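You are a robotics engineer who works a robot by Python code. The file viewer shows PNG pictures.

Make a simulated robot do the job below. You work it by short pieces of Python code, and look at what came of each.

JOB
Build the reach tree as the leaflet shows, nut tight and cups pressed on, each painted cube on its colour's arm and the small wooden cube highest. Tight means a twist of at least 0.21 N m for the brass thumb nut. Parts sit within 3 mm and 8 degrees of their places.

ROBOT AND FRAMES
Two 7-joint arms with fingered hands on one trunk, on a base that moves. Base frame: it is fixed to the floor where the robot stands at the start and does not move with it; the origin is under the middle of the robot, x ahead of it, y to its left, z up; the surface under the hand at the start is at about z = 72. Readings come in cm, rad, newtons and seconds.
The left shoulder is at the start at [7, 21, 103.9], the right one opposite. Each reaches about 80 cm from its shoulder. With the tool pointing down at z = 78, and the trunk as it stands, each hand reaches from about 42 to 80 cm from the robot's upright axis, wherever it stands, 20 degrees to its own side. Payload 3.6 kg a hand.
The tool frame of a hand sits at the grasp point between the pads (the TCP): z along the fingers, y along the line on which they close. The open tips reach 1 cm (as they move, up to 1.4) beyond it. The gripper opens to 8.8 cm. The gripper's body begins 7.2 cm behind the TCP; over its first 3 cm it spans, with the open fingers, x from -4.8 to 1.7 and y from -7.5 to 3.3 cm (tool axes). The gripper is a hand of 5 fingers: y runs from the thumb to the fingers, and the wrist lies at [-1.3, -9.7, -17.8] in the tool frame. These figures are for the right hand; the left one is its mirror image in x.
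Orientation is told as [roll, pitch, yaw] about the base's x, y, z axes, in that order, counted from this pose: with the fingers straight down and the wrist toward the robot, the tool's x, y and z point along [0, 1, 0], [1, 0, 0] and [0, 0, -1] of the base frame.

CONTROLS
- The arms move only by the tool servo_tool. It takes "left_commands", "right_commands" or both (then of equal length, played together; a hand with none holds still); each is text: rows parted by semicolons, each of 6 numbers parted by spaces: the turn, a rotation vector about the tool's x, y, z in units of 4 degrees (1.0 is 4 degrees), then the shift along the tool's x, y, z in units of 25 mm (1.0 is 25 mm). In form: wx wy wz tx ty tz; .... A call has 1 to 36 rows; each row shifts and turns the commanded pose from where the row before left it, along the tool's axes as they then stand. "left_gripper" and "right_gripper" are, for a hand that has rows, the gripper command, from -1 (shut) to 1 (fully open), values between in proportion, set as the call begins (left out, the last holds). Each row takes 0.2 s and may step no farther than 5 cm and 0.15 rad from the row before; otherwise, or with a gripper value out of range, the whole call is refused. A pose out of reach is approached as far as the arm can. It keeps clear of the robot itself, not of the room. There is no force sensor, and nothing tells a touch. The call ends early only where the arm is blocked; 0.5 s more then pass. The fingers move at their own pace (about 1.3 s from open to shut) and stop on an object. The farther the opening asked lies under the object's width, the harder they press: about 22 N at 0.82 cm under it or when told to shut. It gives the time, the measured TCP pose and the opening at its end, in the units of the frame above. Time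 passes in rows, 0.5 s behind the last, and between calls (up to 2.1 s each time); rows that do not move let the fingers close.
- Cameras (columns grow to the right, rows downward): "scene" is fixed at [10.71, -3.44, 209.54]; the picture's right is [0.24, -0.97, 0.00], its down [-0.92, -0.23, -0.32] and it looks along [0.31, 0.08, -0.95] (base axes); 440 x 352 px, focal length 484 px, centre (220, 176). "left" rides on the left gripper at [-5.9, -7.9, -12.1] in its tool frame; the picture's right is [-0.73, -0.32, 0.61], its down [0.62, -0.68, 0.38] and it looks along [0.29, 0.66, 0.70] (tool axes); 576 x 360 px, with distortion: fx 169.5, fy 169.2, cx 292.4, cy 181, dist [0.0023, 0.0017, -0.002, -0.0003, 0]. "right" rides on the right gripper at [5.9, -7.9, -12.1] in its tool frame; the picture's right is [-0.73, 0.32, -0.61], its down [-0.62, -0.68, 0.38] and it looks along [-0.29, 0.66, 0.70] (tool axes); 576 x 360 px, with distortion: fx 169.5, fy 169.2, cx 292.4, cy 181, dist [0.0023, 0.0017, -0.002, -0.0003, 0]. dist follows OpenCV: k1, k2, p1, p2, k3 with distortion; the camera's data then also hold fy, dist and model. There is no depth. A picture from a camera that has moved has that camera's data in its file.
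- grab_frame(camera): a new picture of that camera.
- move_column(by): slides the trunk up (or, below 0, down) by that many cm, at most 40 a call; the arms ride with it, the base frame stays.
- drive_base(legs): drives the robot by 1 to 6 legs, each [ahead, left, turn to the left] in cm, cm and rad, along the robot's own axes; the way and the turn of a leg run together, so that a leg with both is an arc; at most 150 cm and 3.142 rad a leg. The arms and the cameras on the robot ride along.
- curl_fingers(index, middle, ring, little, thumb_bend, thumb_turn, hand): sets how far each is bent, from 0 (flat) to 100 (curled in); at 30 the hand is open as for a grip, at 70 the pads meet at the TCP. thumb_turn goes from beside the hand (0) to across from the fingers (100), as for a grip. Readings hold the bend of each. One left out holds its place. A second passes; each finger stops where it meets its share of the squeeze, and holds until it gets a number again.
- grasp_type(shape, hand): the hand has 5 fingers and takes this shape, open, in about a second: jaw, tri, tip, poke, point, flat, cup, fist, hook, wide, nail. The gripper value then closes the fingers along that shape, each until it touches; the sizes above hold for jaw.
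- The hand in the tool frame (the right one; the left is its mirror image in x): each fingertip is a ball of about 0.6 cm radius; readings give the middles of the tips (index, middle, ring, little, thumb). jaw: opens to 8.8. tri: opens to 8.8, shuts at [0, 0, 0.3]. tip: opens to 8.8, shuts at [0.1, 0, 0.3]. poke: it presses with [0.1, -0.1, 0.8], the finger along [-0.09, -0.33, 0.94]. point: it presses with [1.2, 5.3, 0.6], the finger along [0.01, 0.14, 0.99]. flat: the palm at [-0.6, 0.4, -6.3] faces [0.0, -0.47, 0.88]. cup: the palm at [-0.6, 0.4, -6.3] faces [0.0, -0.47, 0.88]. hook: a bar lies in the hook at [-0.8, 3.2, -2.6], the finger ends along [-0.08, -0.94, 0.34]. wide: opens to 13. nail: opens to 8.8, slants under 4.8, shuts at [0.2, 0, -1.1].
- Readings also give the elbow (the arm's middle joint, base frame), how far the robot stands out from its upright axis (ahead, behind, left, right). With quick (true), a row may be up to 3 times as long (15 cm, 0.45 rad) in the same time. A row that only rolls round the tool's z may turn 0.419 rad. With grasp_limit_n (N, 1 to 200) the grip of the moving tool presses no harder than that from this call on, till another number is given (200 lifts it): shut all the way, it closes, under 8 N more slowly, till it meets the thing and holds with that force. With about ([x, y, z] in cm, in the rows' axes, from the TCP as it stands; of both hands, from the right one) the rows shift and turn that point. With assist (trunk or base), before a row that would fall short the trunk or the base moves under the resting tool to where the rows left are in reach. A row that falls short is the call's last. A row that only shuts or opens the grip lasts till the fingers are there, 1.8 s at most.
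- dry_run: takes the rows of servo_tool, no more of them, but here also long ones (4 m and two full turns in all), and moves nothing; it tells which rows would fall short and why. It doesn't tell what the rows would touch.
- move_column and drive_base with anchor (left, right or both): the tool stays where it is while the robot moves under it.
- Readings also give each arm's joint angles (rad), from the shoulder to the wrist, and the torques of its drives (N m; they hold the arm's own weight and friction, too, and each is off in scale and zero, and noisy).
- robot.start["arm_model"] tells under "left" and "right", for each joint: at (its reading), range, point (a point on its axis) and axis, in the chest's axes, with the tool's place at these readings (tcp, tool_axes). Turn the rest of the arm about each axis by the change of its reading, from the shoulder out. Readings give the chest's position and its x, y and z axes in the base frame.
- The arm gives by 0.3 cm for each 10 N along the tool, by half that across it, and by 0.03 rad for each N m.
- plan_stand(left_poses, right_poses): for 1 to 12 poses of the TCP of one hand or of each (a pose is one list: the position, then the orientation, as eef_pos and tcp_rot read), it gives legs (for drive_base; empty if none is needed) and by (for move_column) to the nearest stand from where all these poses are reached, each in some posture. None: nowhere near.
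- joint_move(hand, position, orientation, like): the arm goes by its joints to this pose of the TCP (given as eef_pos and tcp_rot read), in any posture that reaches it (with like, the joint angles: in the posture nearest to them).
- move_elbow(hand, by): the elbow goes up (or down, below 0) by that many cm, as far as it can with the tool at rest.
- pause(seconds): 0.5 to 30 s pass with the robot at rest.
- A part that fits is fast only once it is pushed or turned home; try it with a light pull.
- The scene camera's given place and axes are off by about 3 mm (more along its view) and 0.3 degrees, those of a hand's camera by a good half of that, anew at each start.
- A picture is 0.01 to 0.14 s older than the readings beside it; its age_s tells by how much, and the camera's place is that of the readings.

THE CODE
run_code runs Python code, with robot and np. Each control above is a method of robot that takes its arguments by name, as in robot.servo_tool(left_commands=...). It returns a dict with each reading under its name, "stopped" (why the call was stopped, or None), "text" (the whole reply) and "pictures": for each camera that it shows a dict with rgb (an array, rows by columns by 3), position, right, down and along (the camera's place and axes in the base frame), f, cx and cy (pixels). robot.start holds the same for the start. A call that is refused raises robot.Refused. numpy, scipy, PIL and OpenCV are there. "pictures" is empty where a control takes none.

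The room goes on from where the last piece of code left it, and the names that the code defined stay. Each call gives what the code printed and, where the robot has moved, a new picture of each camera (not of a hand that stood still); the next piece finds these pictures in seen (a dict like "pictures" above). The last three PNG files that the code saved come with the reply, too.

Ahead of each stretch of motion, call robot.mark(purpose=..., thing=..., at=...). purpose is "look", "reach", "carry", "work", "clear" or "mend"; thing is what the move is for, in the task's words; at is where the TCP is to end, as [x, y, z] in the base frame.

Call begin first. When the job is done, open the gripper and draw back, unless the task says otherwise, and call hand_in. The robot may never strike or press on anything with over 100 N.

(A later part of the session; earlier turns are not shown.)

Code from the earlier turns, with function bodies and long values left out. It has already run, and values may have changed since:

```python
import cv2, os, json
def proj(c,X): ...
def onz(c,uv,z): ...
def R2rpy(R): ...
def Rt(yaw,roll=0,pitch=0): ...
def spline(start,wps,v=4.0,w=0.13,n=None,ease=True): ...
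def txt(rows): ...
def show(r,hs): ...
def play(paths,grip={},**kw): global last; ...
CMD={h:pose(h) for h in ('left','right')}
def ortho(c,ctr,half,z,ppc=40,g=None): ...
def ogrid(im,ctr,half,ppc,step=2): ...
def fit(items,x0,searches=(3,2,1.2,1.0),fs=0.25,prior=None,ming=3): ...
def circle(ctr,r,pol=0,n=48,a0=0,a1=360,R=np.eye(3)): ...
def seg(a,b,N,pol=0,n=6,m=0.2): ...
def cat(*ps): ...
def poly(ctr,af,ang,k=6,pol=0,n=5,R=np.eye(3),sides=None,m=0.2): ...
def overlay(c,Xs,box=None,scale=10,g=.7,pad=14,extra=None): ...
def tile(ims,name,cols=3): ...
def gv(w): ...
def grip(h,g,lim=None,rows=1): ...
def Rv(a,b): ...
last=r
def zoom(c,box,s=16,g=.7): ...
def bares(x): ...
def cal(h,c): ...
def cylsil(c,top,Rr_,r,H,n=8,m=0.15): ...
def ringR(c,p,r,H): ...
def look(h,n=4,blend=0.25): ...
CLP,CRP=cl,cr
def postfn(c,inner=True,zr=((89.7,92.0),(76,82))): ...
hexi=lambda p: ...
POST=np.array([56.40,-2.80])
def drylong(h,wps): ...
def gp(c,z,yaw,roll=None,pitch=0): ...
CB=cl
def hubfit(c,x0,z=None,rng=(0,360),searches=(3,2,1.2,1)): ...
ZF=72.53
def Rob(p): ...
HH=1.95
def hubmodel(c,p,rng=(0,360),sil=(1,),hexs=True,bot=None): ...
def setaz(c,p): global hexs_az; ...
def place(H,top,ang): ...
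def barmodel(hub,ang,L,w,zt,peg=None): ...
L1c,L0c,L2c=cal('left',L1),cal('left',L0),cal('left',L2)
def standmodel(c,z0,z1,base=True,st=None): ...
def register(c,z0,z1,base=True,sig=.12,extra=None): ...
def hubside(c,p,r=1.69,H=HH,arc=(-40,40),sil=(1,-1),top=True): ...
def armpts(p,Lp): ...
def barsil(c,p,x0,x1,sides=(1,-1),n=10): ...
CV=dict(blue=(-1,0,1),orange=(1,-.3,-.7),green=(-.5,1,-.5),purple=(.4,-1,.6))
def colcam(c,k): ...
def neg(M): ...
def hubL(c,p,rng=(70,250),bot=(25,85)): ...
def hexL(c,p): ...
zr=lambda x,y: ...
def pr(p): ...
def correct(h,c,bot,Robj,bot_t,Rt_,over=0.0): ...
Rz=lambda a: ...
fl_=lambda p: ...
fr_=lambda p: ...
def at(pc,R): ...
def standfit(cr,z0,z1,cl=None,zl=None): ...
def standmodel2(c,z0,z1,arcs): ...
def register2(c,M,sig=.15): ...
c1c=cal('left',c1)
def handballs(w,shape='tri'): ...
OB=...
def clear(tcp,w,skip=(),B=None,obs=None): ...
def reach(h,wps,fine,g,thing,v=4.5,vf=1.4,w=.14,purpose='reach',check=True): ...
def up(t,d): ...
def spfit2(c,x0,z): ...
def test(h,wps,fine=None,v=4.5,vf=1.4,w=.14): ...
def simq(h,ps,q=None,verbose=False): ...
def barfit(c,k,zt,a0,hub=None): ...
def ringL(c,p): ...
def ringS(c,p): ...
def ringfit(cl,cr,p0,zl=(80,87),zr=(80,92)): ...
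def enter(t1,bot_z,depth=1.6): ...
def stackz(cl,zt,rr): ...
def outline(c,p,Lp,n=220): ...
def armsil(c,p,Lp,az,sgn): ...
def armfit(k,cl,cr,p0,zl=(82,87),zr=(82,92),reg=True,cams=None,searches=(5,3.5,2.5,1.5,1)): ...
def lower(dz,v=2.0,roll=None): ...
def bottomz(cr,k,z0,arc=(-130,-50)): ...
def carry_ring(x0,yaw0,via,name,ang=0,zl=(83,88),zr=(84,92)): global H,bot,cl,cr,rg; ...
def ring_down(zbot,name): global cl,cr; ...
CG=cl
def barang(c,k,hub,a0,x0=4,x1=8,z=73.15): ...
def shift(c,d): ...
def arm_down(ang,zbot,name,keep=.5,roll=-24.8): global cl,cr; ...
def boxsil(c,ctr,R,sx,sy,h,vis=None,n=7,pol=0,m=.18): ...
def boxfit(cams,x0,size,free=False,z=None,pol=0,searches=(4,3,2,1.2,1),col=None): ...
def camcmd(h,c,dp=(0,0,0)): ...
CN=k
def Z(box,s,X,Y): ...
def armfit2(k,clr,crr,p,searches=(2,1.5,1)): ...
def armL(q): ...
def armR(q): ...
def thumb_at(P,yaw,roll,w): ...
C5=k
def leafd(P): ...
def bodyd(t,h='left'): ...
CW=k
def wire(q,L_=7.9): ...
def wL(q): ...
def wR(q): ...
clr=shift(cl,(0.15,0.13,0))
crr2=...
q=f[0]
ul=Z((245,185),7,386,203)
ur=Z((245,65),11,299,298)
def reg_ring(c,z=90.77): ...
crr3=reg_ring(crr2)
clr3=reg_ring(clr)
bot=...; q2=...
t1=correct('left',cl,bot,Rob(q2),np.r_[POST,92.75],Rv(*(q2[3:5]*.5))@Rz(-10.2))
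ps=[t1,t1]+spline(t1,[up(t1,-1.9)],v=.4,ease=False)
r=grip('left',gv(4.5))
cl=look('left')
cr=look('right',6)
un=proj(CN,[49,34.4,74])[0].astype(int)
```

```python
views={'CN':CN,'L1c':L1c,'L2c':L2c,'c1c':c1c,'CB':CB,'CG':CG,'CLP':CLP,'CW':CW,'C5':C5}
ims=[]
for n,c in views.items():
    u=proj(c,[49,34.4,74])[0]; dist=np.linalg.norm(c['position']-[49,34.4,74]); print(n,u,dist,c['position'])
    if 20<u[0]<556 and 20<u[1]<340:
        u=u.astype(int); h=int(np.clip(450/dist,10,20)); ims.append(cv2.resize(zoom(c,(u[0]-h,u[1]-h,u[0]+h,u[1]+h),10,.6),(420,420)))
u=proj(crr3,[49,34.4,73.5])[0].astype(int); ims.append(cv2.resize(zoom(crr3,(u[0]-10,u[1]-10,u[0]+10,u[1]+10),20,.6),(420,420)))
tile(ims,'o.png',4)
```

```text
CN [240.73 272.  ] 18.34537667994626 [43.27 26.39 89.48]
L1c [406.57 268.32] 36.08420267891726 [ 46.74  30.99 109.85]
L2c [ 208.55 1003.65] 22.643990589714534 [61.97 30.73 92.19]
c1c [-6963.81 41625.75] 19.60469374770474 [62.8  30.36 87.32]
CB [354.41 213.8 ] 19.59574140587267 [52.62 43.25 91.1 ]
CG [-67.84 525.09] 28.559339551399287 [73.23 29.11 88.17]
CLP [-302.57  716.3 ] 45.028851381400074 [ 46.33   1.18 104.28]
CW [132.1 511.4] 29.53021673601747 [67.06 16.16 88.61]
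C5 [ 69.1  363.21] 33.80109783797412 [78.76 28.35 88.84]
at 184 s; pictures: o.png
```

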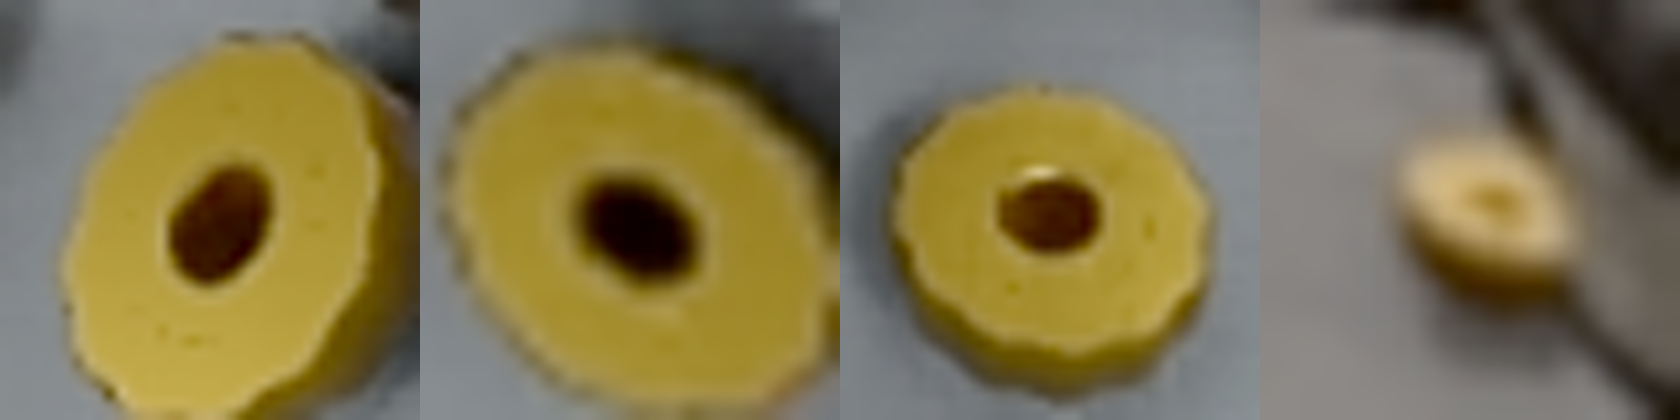

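```python
def nutm(p): return cat(circle(p[:3],p[3],0,48),circle(p[:3],p[4],1,16))
f=fit([(c,nutm) for c in (CN,L1c,CB)],[49,34.35,74.1,1.48,.45],(2.5,2,1.5,1)); print(f[:3]); NUT=f[0]
for c in (CN,L1c,CB): print(fit([(c,lambda p:nutm([p[0],p[1],NUT[2],p[2],p[3]]))],[*NUT[:2],*NUT[3:]],(2,1.5,1))[:3])
ims=[]
for c in (CN,CB):
    p=fit([(c,lambda p:nutm([p[0],p[1],NUT[2],p[2],p[3]]))],[*NUT[:2],*NUT[3:]],(2,1.5,1))[0]
    ims.append(overlay(c,np.vstack([circle((*p[:2],NUT[2]-dz),1.5,n=40)[0] for dz in (0,.8)]),scale=16,pad=6,extra=circle((*p[:2],ZF),1.1)[0]))
tile(ims,'o.png',2)
```

```text
(array([49.05, 34.39, 74.12,  1.49,  0.46]), 0.41935858061735354, 166)
(array([48.92, 34.36,  1.48,  0.5 ]), 0.17775364923622947, 60)
(array([49.01, 34.49,  1.47,  0.48]), 0.16325057137768173, 61)
(array([49.1 , 34.34,  1.47,  0.49]), 0.19885600938809417, 64)
at 184 s; pictures: o.png
```

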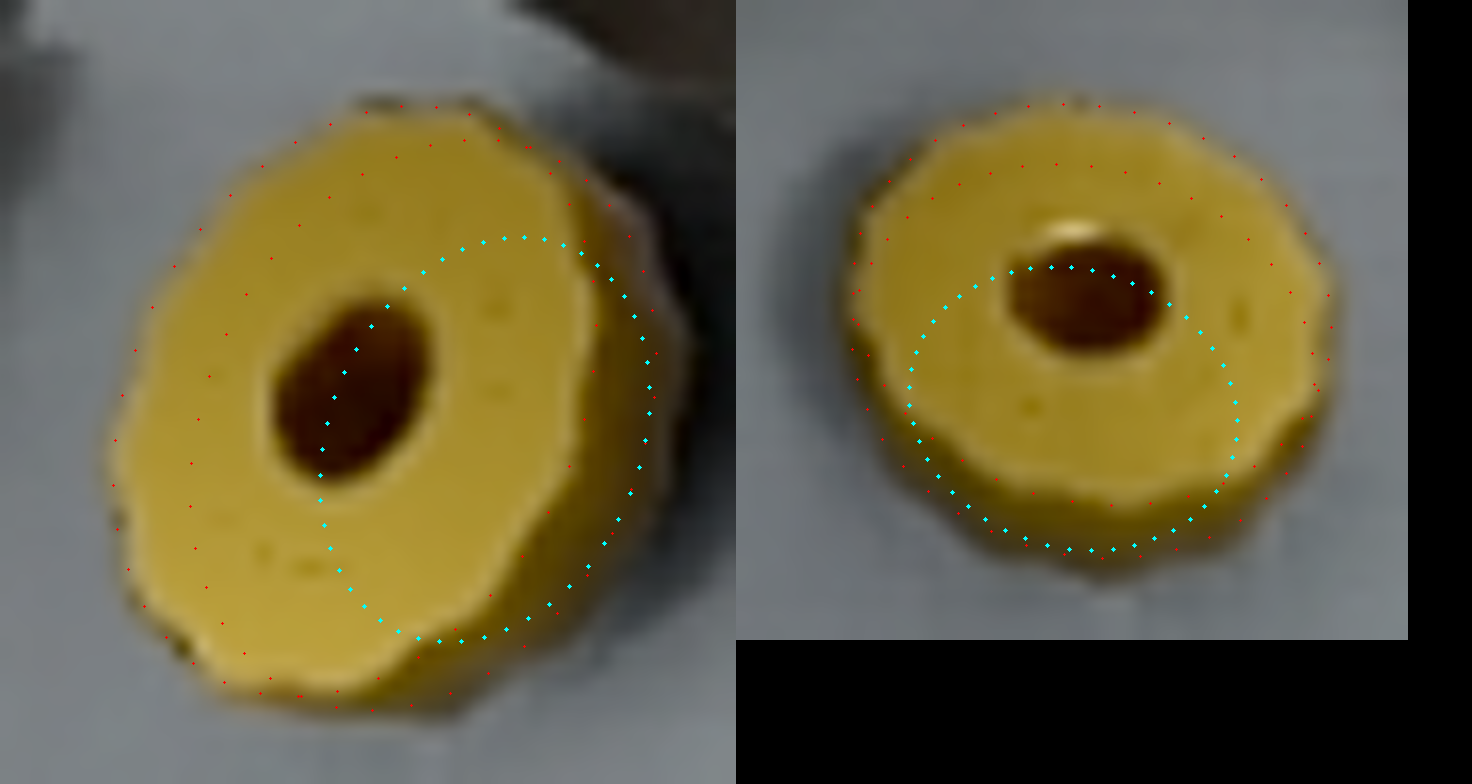

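```python
for k_ in ('white','whitebar','whitepeg'): OB.pop(k_,None)
nx=np.array([48.95,34.37]); p,R=CMD['left']
for yaw in (-40,-20,10,35):
    t=gp(nx,73.55,yaw,0); print(yaw,clear(t,4.2,('nut',)))
    A=[(p+[0,0,4],R),(p+[0,8,5.5],Rt(-110,-3)),(np.array([53,24,90.]),Rt((yaw*2-110)/3,0)),up(t,7),t]
    W=[up(t,4),gp((54,22),90,yaw+(60-yaw)*.4,0),gp((57,7),98,yaw+(60-yaw)*.8,0),gp(POST,96.5,60,0)]
    ps=spline(CMD['left'],A,4.5,.14); q1=simq('left',ps,verbose=True); print(len(ps)); ps2=spline(t,W,4,.14); simq('left',ps2,q1,verbose=True); print(len(ps2))
    print(drylong('left',A+W+[gp(POST,95,y,0) for y in (20,-20,-60,-100,-140)])['text'][:0])
```

```text
-40 (2.8, 'cup2', 19)
q [ 1.58  1.35 -2.49  1.86  1.57 -0.07 -0.37] e 0.02 elbow [ 26.22  50.51 114.33] maxstep 0.20 min|q6| 0.07 min elbow z 114
16
q [ 2.19 -0.23 -2.26  1.63  1.91 -1.37  2.57] e 0.0 elbow [ 42.78  11.63 132.09] maxstep 0.53 min|q6| 0.16 min elbow z 115
15
every row is in reach

-20 (2.29, 'cup2', 16)
q [ 1.47  1.39 -2.39  1.97  0.06 -0.31  1.37] e 0.0 elbow [ 25.18  50.73 113.68] maxstep 0.49 min|q6| 0.31 min elbow z 114
18
q [ 2.19 -0.23 -2.26  1.63  1.91 -1.37  2.57] e 0.0 elbow [ 42.78  11.63 132.09] maxstep 0.25 min|q6| 0.32 min elbow z 115
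14
every row is in reach

10 (1.99, 'cup2', 12)
q [ 1.53  1.27 -2.51  2.08  0.   -0.8   1.95] e 0.0 elbow [ 28.37  49.77 113.72] maxstep 0.25 min|q6| 0.52 min elbow z 114
22
q [ 2.19 -0.23 -2.26  1.63  1.91 -1.37  2.57] e 0.0 elbow [ 42.78  11.63 132.09] maxstep 0.20 min|q6| 0.81 min elbow z 115
14
every row is in reach

35 (0.87, 'cup2', 12)
q [ 1.47  1.15 -2.44  2.11  0.21 -1.14  2.26] e 0.0 elbow [ 31.9   48.13 112.89] maxstep 0.29 min|q6| 0.49 min elbow z 113
25
q [ 2.19 -0.23 -2.26  1.63  1.91 -1.37  2.57] e 0.0 elbow [ 42.78  11.63 132.09] maxstep 0.18 min|q6| 1.16 min elbow z 114
14
every row is in reach
at 184 s; pictures: scene
```

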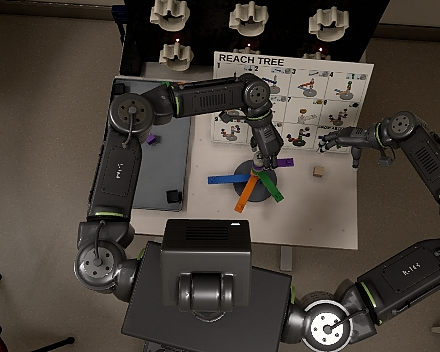

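```python
yaw=10; t=gp(nx,73.5,yaw,0)
A=[(p+[0,0,4],R),(p+[0,8,5.5],Rt(-110,-3)),(np.array([53,24,90.]),Rt(-34,0)),up(t,6)]
r=reach('left',A,[up(t,2.0)],gv(4.2),'brass thumb nut',vf=1.6)
if r:
    cl=look('left'); k=camcmd('left',cl,(0,0,.12)); f=fit([(k,lambda p:nutm([p[0],p[1],74.12,p[2],p[3]]))],[*nx,1.48,.49],(3,2,1.5,1)); print(f[:3])
    cr=look('right',8); CR5=cr
    im=ortho(k,(51,35),7,74.12,55,.6); tile([ogrid(im,(51,35),7,55,1),zoom(cr,(190,65,340,200),6,.55)],'o.png',2)
```

```text
23 rows: every row is in reach
left pos [49.26 34.4  75.82] rpy [-0.1 -0.1  9.9] err [0.26 0.02 0.02] [-0.  -0.1 -0.1] open 4.18 q [ 1.32  1.38 -2.19  2.14  0.1  -0.82  1.74]
t 190.0 stopped None chest [11.14, 0.07, 116.46]
  elbow [25.1, 50.49, 113.02] tips [[-0.72, 2.71, 0.39], [0.7, 2.67, 0.29], [-0.01, -2.79, 0.14]]
left cam-pose vs cmd [ 0.25 -0.02 -0.01] [ 0.02 -0.11  0.03]
(array([48.93, 34.43,  1.49,  0.47]), 0.25195570052781247, 58)
right cam-pose vs cmd [-0.08  0.2  -0.02] [-0.01 -0.04  0.13]
at 190 s; pictures: scene, left, o.png
```

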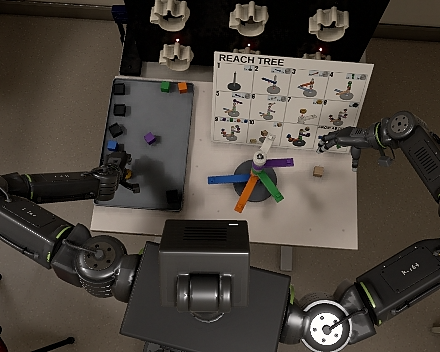

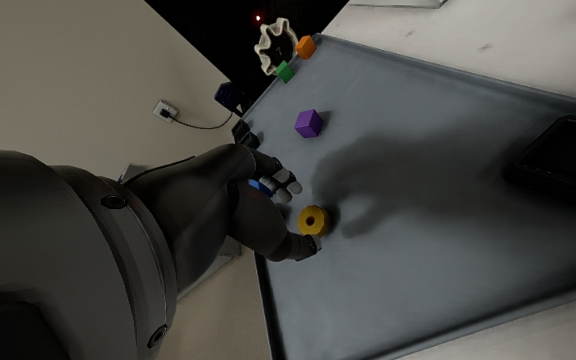

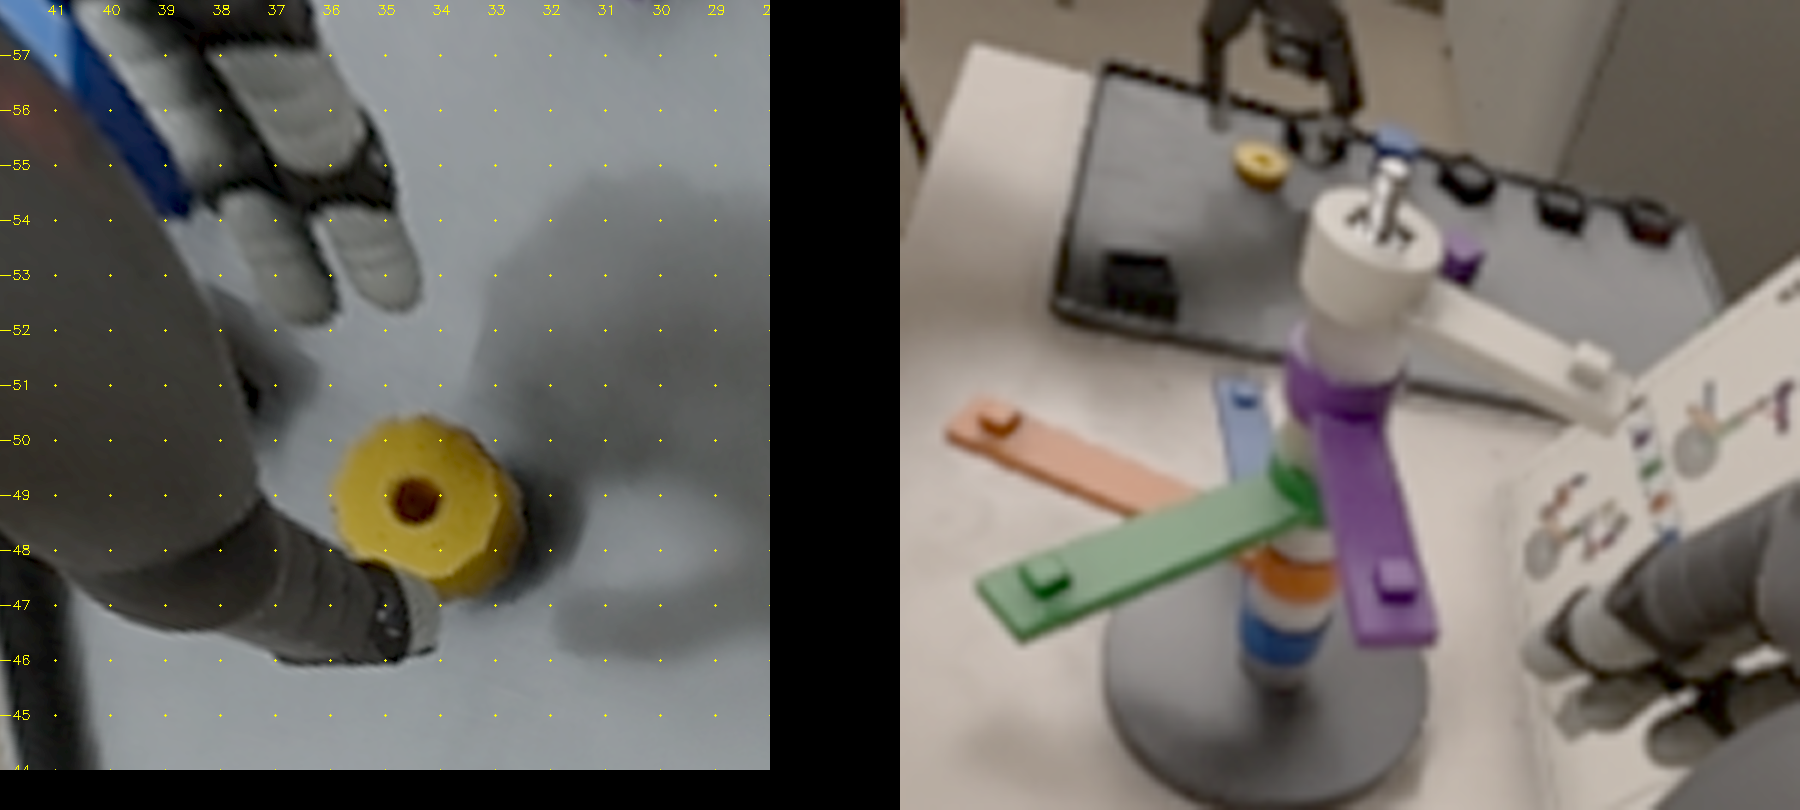

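```python
CNUT=k
nx=f[0][:2].copy(); t=gp(nx,73.5,yaw,0)
robot.mark(purpose='reach',thing='brass thumb nut',at=[round(float(x),1) for x in t[0]])
r=play({'left':[up(t,1.3),up(t,.5),t]})
r=grip('left',-1,10)
c2=look('left'); k2=camcmd('left',c2,(0,0,.08)); f=fit([(k2,lambda p:nutm([p[0],p[1],74.12,p[2],p[3]]))],[*nx,1.48,.49],(3,2,1.5,1)); print(f[:3])
H=(k2['tcp'][1].T@(np.r_[f[0][:2],74.12]-k2['tcp'][0]),k2['tcp'][1].T@Rz(yaw)); print(H[0])
W=[up(CMD['left'],4),place(H,(54,22,90),27),place(H,(57,7,98),46),place(H,(*POST,97.0),55)]
r=reach('left',W,None,None,'brass thumb nut',v=4,purpose='carry')
if r:
    cl=look('left'); cr=look('right',8)
    tile([zoom(c2,(265,175,345,265),6,.6),zoom(cl,(265,175,355,265),6,.7),zoom(cr,(245,55,315,135),9,.55)],'o.png',3)
```

```text
left pos [49.18 34.25 73.82] rpy [-0.1 -0.1  9.9] err [ 0.21 -0.19  0.02] [-0.  -0.1 -0.1] open 4.18 q [ 1.23  1.35 -2.14  2.1   0.06 -0.81  1.78]
t 191.1 stopped None chest [11.19, -0.02, 116.13]
left pos [49.18 34.26 73.79] rpy [-0.1 -0.1  9.9] err [ 0.21 -0.18 -0.01] [-0.  -0.1 -0.1] open 2.59 q [ 1.23  1.35 -2.14  2.1   0.06 -0.81  1.78]
t 192.8 stopped None chest [11.2, -0.01, 116.13]
  tips [[-0.65, 1.72, 0.37], [0.66, 1.81, 0.32], [2.08, -0.6, -5.07], [2.92, -0.64, -5.58], [0.02, -2.1, 0.24]]
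left cam-pose vs cmd [ 0.28 -0.02  0.08] [-0.07 -0.11  0.02]
(array([49.1 , 34.51,  1.47,  0.32]), 0.2716942313950237, 48)
[ 0.04  0.14 -0.24]
14 rows: every row is in reach
left pos [56.51 -3.   96.82] rpy [-0.5  0.2 55.1] err [ 0.15 -0.06  0.06] [-0.5 -0.2  0.1] open 2.42 q [ 2.17 -0.17 -2.19  1.68  1.8  -1.41  2.56]
t 197.0 stopped None chest [11.16, -0.13, 115.91]
  elbow [43.58, 13.36, 131.32] tips [[-0.68, 1.62, 0.33], [0.84, 1.84, 0.24], [-0.02, -1.98, 0.18]]
left cam-pose vs cmd [ 0.12 -0.01  0.08] [-0.48 -0.13  0.02]
right cam-pose vs cmd [ 0.06 -0.17 -0.04] [ 0.01 -0.02  0.01]
at 197 s; pictures: scene, left, o.png
```

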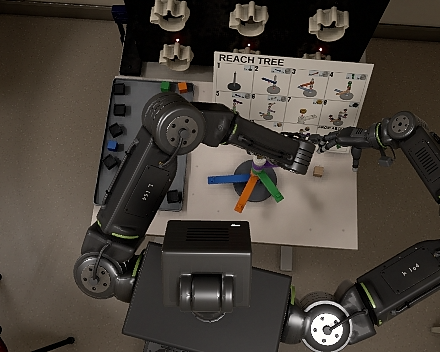

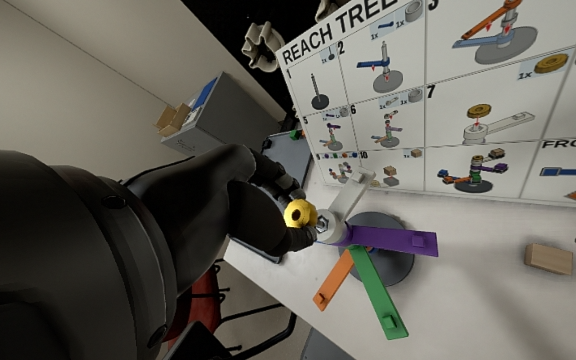

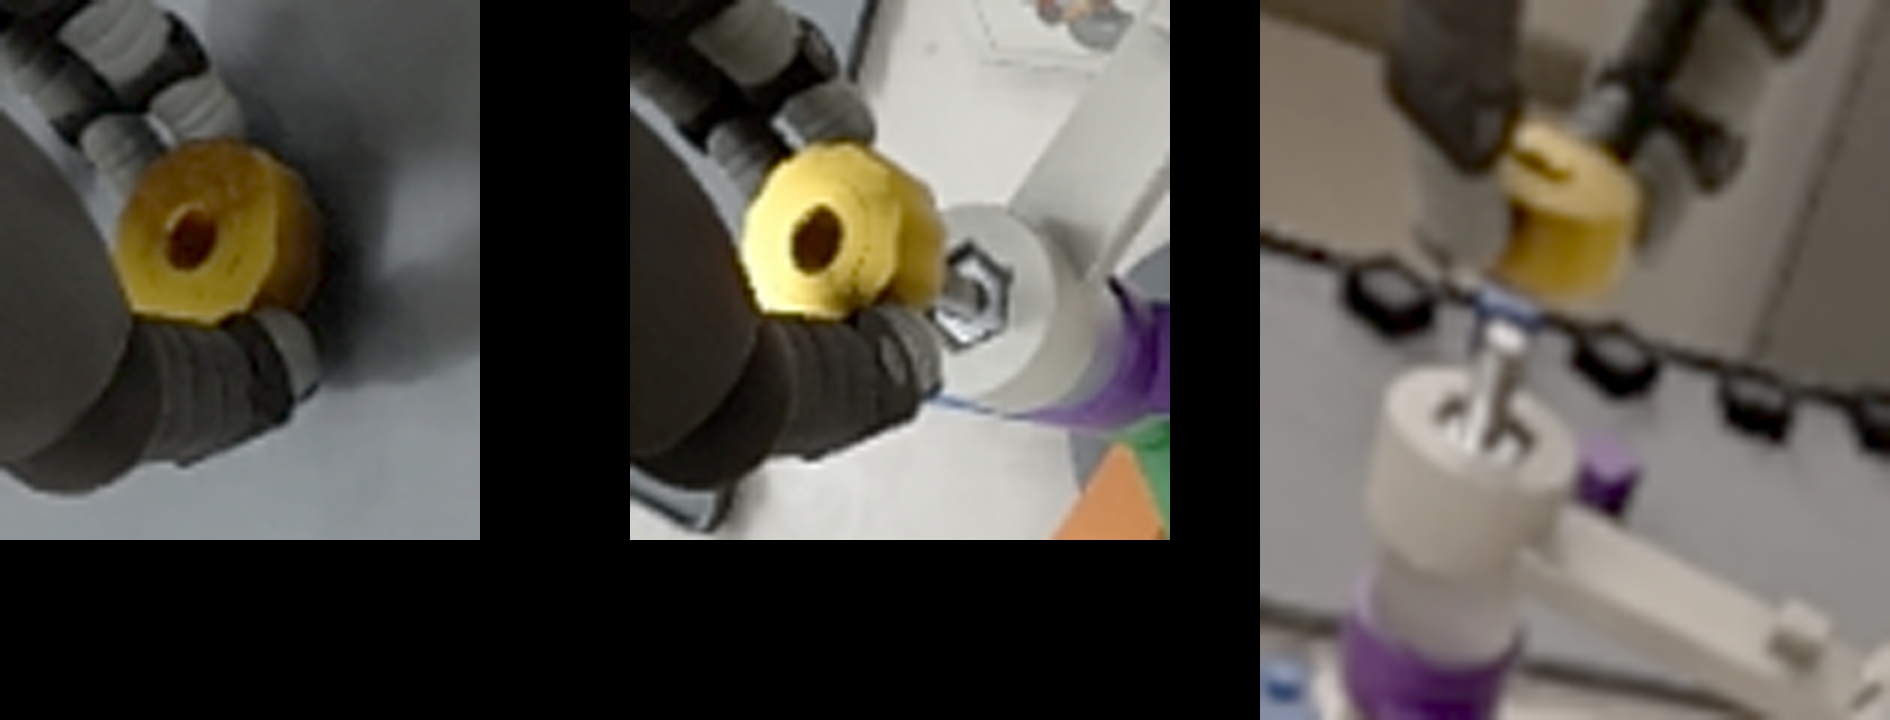

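```python
ZW=92.76
def reg_hub(c,z=ZW,rng=(0,360),hexm=True):
    k=c
    for i in range(2):
        f=fit([(k,lambda p:cat(circle((p[0],p[1],z),p[2],0,40,*rng),poly((p[0],p[1],z),1.67,-10.5,pol=1)) if hexm else circle((p[0],p[1],z),p[2],0,40,*rng))],[*POST,1.67],(3,2,1.2,1) if i==0 else (1.5,1),prior=lambda p:[(p[2]-1.67)*20]); p=f[0][:2]
        v=np.r_[p,z]-k['position']; v/=np.linalg.norm(v); d=np.r_[np.array(POST)-p,0]; d-=v*(d@v); k=shift(k,d); print(d,f[0][2],f[1])
    return k
clr=reg_hub(cl,rng=(-150,70)); crr=reg_hub(cr,hexm=False)
def nutL(p):
    R=Rv(p[3],p[4]); t=np.array(p[:3]); return cat(circle(t,1.48,0,36,-80,170,R),circle(t,p[6],1,16,R=R),circle(t-R[:,2]*p[5],1.48,0,12,-75,-10,R))
def nutR(p):
    R=Rv(p[3],p[4]); t=np.array(p[:3]); s=R@np.array([1,0,0.]); return cat(circle(t,1.48,-1,30,-130,110,R),circle(t-R[:,2]*p[5],1.48,0,16,-150,-20,R),seg(t+1.48*s,t+1.48*s-R[:,2]*p[5],s,0,5))
f=fit([(clr,nutL),(crr,nutR)],[*POST,97.05,0,0,1.2,.47],(3,2.5,2,1.5,1),fs=.4,prior=lambda p:np.r_[p[3:5]*.03,(p[5]-1.2)*3,(p[6]-.47)*10]); pn=f[0]; print(f[:3])
bot=pn[:3]-Rv(*pn[3:5])[:,2]*1.6; print(bot-np.r_[POST,0])
ex=np.vstack([circle((*POST,ZW),1.67)[0],circle((*POST,94.46),.33,n=12)[0]])
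tile([overlay(clr,nutL(pn)[0],scale=13,box=(278,188,348,255),extra=ex),overlay(crr,nutR(pn)[0],scale=15,g=.55,box=(250,62,300,122),extra=ex)],'o.png',2)
```

```text
[0.05 0.04 0.02] 1.662218107338859 0.20354809273087038
[-0.  0.  0.] 1.6637156461365825 0.20779073692241762
[ 0.01 -0.05 -0.09] 1.7117381643140812 0.12499929178636632
[ 0. -0. -0.] 1.6995671862897035 0.12181912881800039
(array([56.32, -2.75, 97.08, -1.44, -0.55,  1.6 ,  0.5 ]), 0.2053228351164834, 92)
[-0.06  0.01 95.48]
at 197 s; pictures: o.png
```

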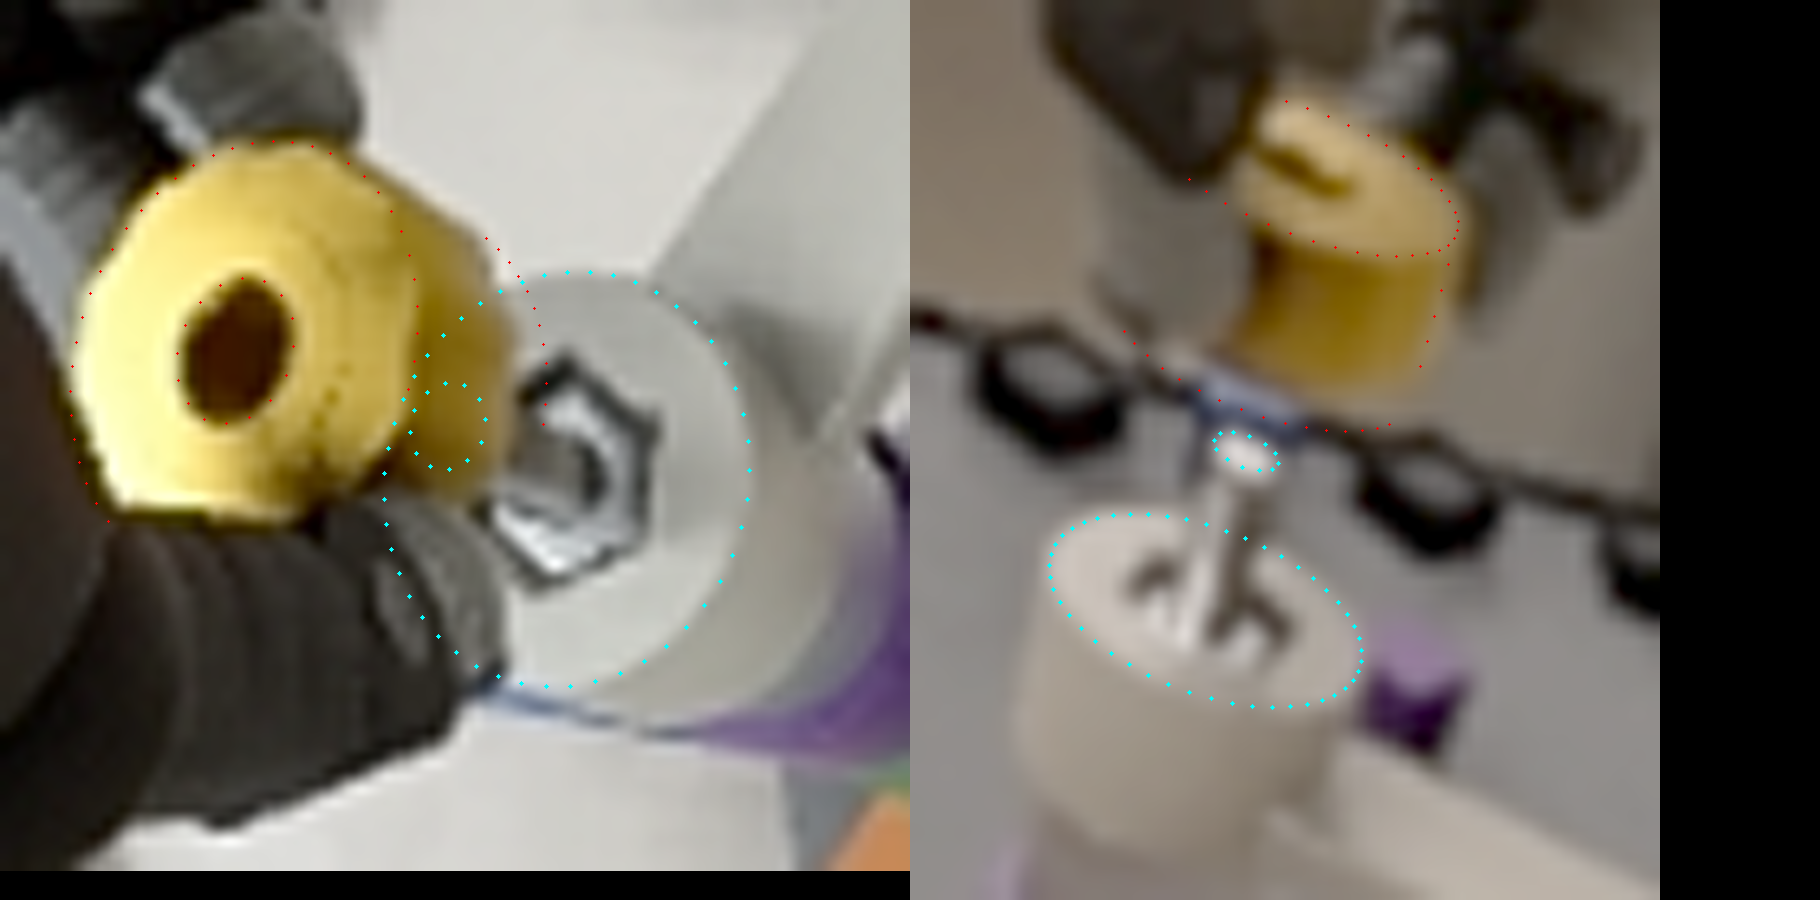

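```python
CV['brass']=(0.5,0.5,-1.0)
kl=colcam(clr,'brass'); kr=colcam(crr,'brass')
def nL1(p):
    R=Rv(p[3],p[4]); t=np.array(p[:3]); return cat(circle(t,p[6],-1,24,20,170,R),circle(t-R[:,2]*p[5],p[6],-1,14,-95,-10,R))
def nL2(p):
    R=Rv(p[3],p[4]); t=np.array(p[:3]); return cat(circle(t,.48,1,24,R=R),circle(t,1.47,-1,12,-80,-10,R))
def nR1(p):
    R=Rv(p[3],p[4]); t=np.array(p[:3]); s=R@np.array([1,0,0.]); return cat(circle(t,p[6],-1,14,0,110,R),circle(t-R[:,2]*p[5],p[6],-1,14,-100,-10,R),seg(t+p[6]*s,t+p[6]*s-R[:,2]*p[5],s,-1,5))
def nR2(p):
    R=Rv(p[3],p[4]); t=np.array(p[:3]); return circle(t,1.47,-1,14,-105,-20,R)
def nutfit(clr,crr,p0):
    kl=colcam(clr,'brass'); kr=colcam(crr,'brass')
    f=fit([(kl,nL1),(clr,nL2),(kr,nR1),(crr,nR2)],p0,(2.5,2,1.5,1),fs=.4,prior=lambda p:np.r_[p[3:5]*.05,(p[5]-1.2)*8,(p[6]-1.5)*20],ming=2); return f
f=nutfit(clr,crr,[*pn[:3],0,0,1.2,1.5]); pn=f[0]; print(f[:3])
bot=pn[:3]-Rv(*pn[3:5])[:,2]*1.6; print(bot-np.r_[POST,0])
tile([overlay(clr,cat(nL1(pn),nL2(pn))[0],scale=13,box=(278,188,348,255),extra=ex),overlay(crr,cat(nR1(pn),nR2(pn))[0],scale=15,g=.55,box=(250,62,300,122),extra=ex)],'o.png',2)
```

```text
(array([56.33, -2.73, 97.07,  0.52, -2.68,  1.26,  1.43]), 0.19868828199867994, 119)
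[ 0.01  0.09 95.47]
at 197 s; pictures: o.png
```

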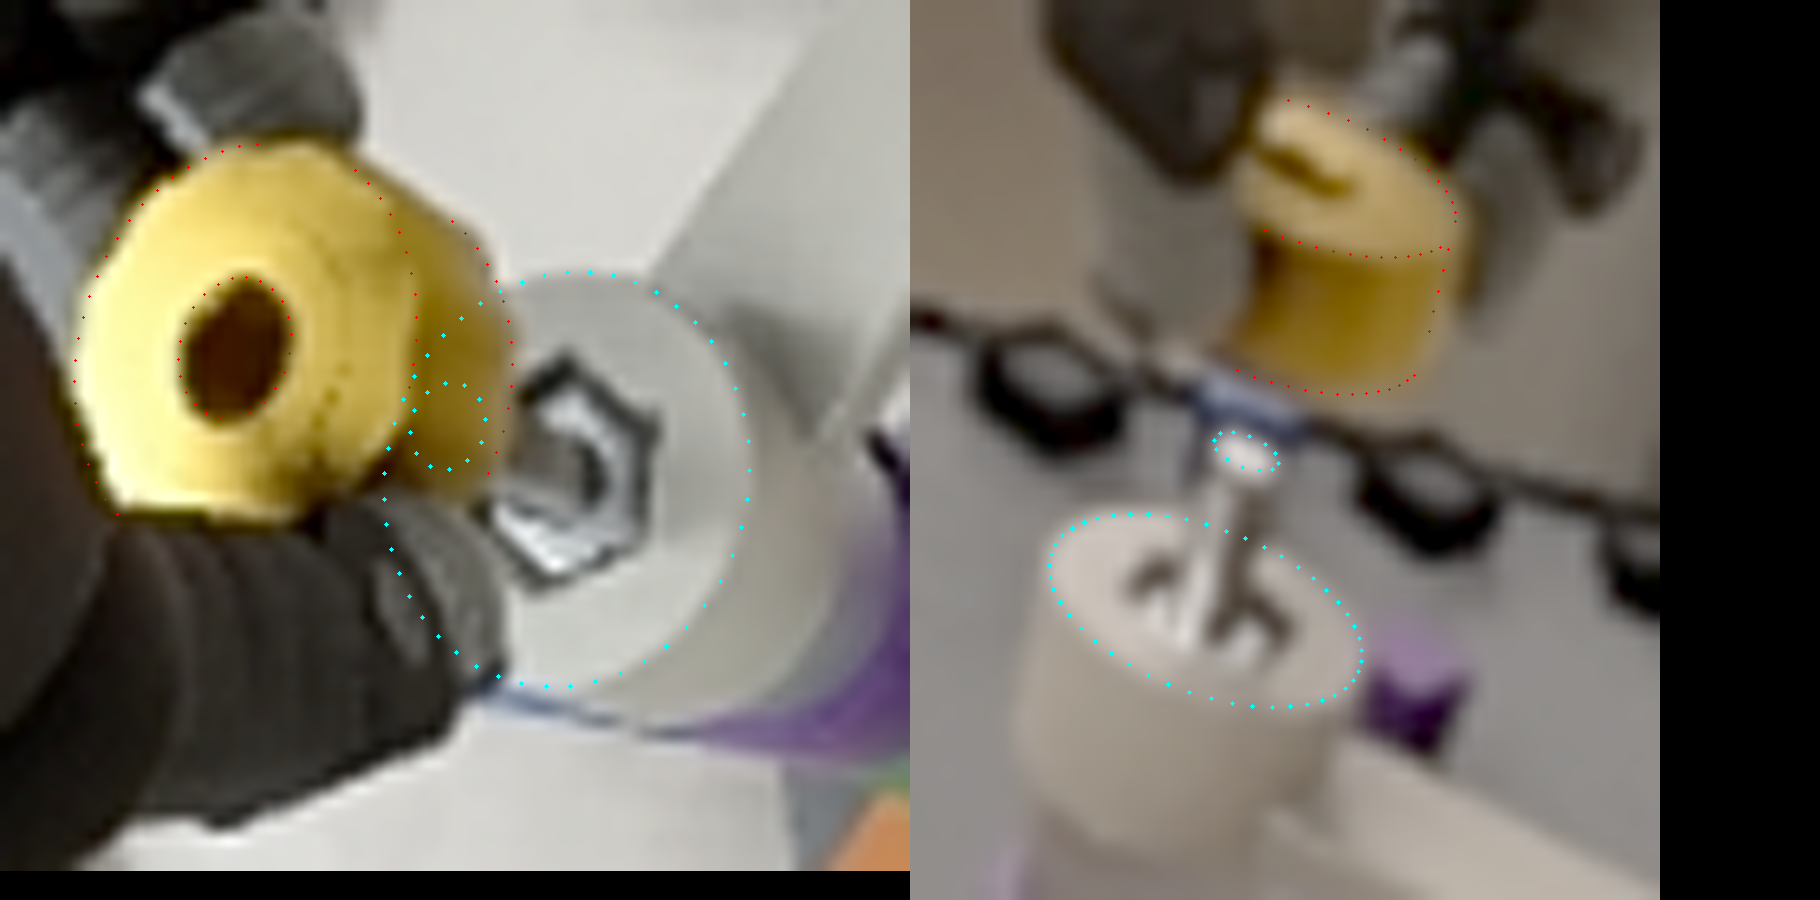

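```python
t0=CMD['left']; t1=(t0[0]+[-.02,-.06,-.6],t0[1])
robot.mark(purpose='carry',thing='brass thumb nut',at=[round(float(x),1) for x in up(t1,-.7)[0]])
r=play({'left':[t1,up(t1,-.3),up(t1,-.5),up(t1,-.7)]}); print(r['left_joint torques'],r['left_fingertips'])
cl=look('left'); cr=look('right',8)
clr=shift(cl,(0.05,.04,.02)); crr2={**{a:b for a,b in crr.items() if a!='_f'},'rgb':cr['rgb']}
f=nutfit(clr,crr2,[*POST,95.85,0,0,1.25,1.45]); pn2=f[0]; print(f[:3])
tile([overlay(clr,cat(nL1(pn2),nL2(pn2))[0],scale=13,box=(278,188,348,255),extra=ex),overlay(crr2,cat(nR1(pn2),nR2(pn2))[0],scale=15,g=.55,box=(250,62,300,122),extra=ex)],'o.png',2)
```

```text
left pos [56.44 -3.08 95.66] rpy [-0.5  0.2 55.1] err [ 0.1  -0.08  0.2 ] [-0.5 -0.2  0.1] open 2.35 q [ 2.14 -0.18 -2.21  1.67  1.79 -1.4   2.58]
t 198.4 stopped None chest [11.18, -0.13, 115.91]
[11.32, 3.28, 4.68, -3.5, -0.12, -0.23, 0.02] [[-0.68, 1.62, 0.33], [0.78, 1.68, 0.35], [2.13, -0.41, -5.51], [3.11, -0.43, -5.98], [-0.03, -1.8, 0.2]]
left cam-pose vs cmd [0.29 0.1  0.25] [-0.43 -0.13 -0.  ]
right cam-pose vs cmd [ 0.07 -0.16 -0.04] [ 0.   -0.02  0.02]
(array([56.44, -2.52, 95.75, -0.24, -3.64,  1.18,  1.51]), 0.20727319620567738, 107)
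at 198 s; pictures: scene, left, o.png
```

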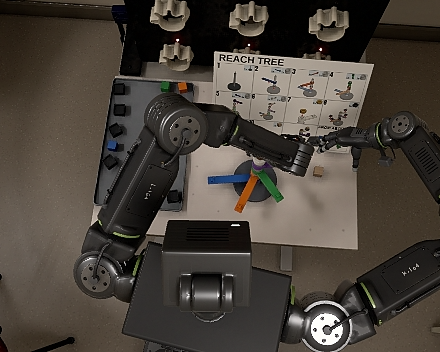

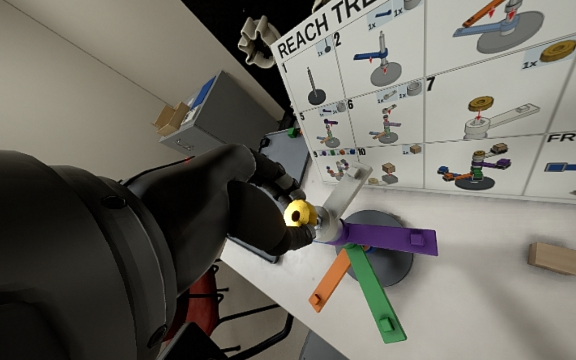

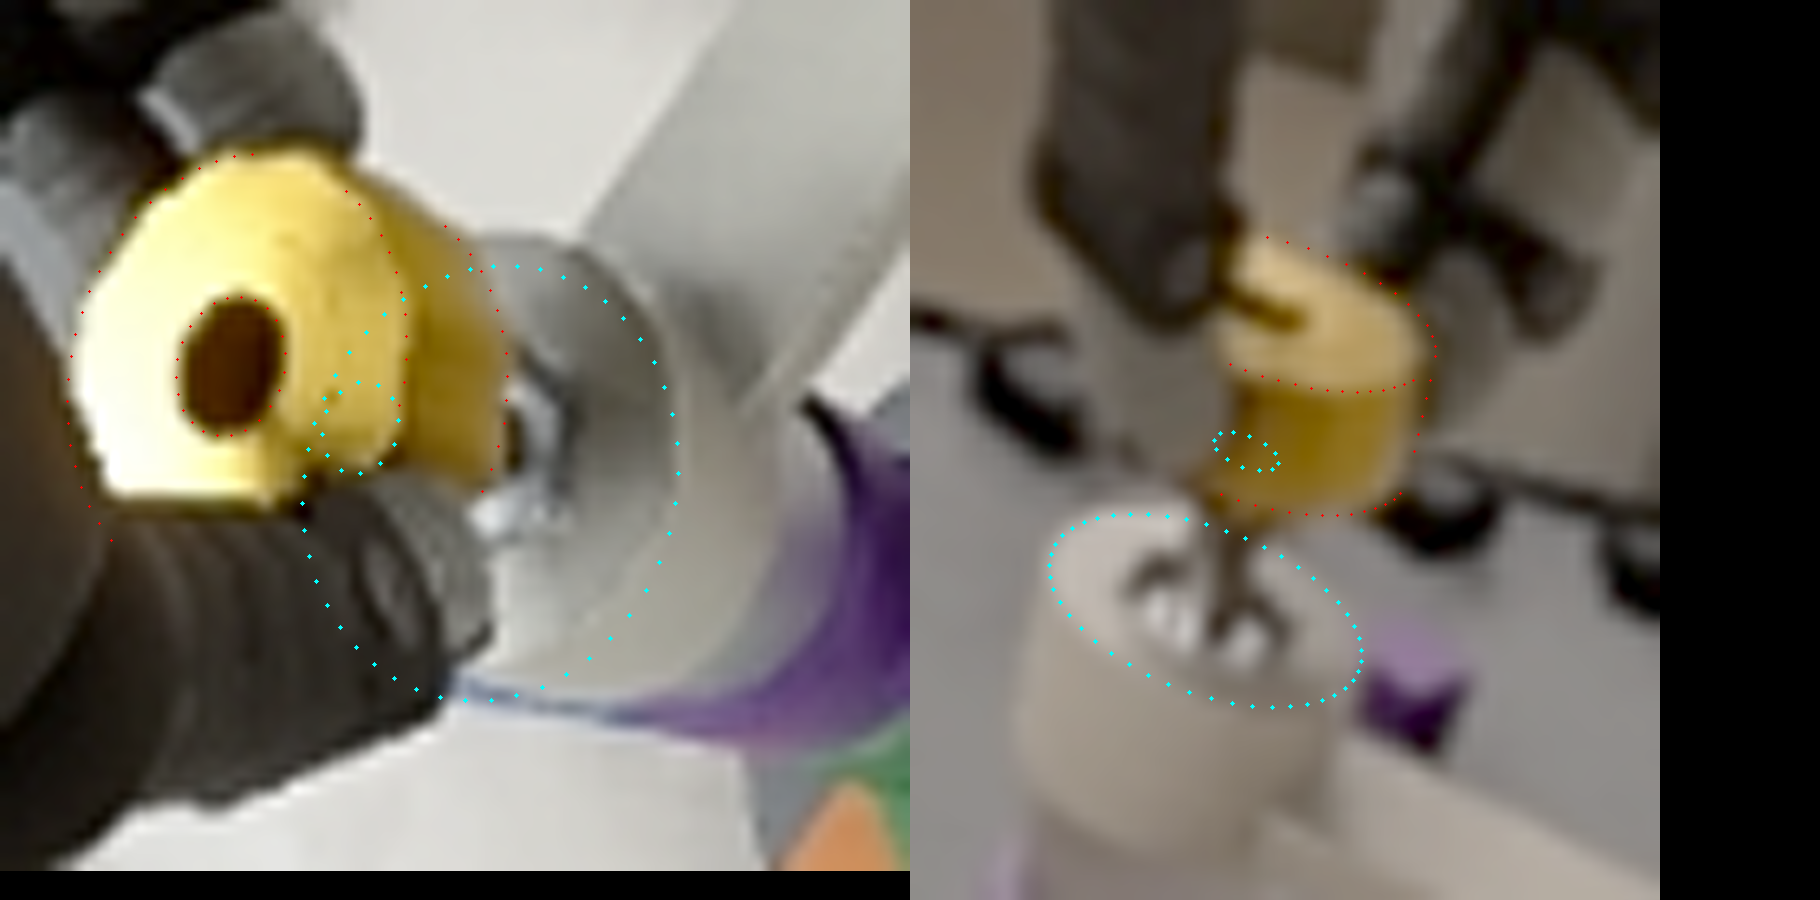

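```python
clr=reg_hub(cl,rng=(-150,70)); f=nutfit(clr,crr2,pn2); pn2=f[0]; print(f[:3])
tcp_a=cl['tcp'][0]+(clr['position']-cl['position']); print('bias',tcp_a-CMD['left'][0])
cnut=cl['tcp'][1].T@(pn2[:3]-Rv(*pn2[3:5])[:,2]*.6-tcp_a); print('nut centre in tool',cnut)
def roll_rows(deg,step,about,g=None,dz=0,h='left',**kw):
    """pure roll about the tool's z through 'about' (tool axes); deg>0 = clockwise from above"""
    global last
    n=int(np.ceil(abs(deg)/step))+1; wt=np.ones(n); wt[0]=wt[-1]=.5; st=deg*wt/wt.sum()
    rows=[[0,0,s/4,0,0,dz*s/deg/2.5] for s in st]
    a=dict(kw); a[h+'_commands']=txt(rows); a['about']=[float(about[0]),float(about[1]),0.]
    if g is not None: a[h+'_gripper']=float(g)
    r=robot.servo_tool(**a); last=r
    p,R=CMD[h]; ab=np.array([about[0],about[1],0]); R2=R@Rz(deg); CMD[h]=(p+R@ab-R2@ab+R[:,2]*dz,R2)
    show(r,[h])
    if r['stopped']: print(r['text'])
    return r
print(np.degrees(R2rpy(CMD['left'][1])))
robot.mark(purpose='work',thing='brass thumb nut',at=[56.3,-2.8,95.4])
r=roll_rows(190,11.5,cnut); print(r['left_joint torques'],r['left_fingertips'])
cl=look('left'); cr=look('right',8); crr2={**{a:b for a,b in crr.items() if a!='_f'},'rgb':cr['rgb']}
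tile([zoom(cl,(265,180,365,265),8,.7),overlay(crr2,cat(nR1(pn2),nR2(pn2))[0],scale=13,g=.55,box=(250,62,310,122),extra=ex)],'o.png',2)
```

```text
[-0.2  -0.06 -0.03] 1.6688799470158282 0.20413448413882268
[ 0. -0. -0.] 1.6676989491278509 0.18742951677424616
(array([56.21, -2.65, 95.75, -0.54, -2.86,  1.17,  1.51]), 0.18320279780270704, 115)
bias [0.09 0.04 0.22]
nut centre in tool [0.33 0.14 0.52]
[-0.05 -0.05 55.01]
left pos [56.19 -2.54 95.63] rpy [   0.4    0.1 -135.3] err [ 0.19 -0.18  0.17] [-0.3 -0.3 -0.3] open 2.0 q [ 1.65  0.32 -1.76  1.44  2.31 -1.26 -1.42]
t 202.6 stopped None chest [11.18, -0.14, 115.86]
[14.86, 1.08, 6.33, -1.94, 0.24, -0.25, 0.06] [[-0.64, 1.33, 0.29], [0.71, 1.79, 0.39], [2.12, -0.32, -5.49], [3.07, -0.39, -5.86], [0.1, -1.55, 0.26]]
left cam-pose vs cmd [0.07 0.01 0.22] [-0.27 -0.2  -0.41]
right cam-pose vs cmd [ 0.05 -0.19 -0.04] [ 0.03 -0.01  0.01]
at 203 s; pictures: scene, left, o.png
```

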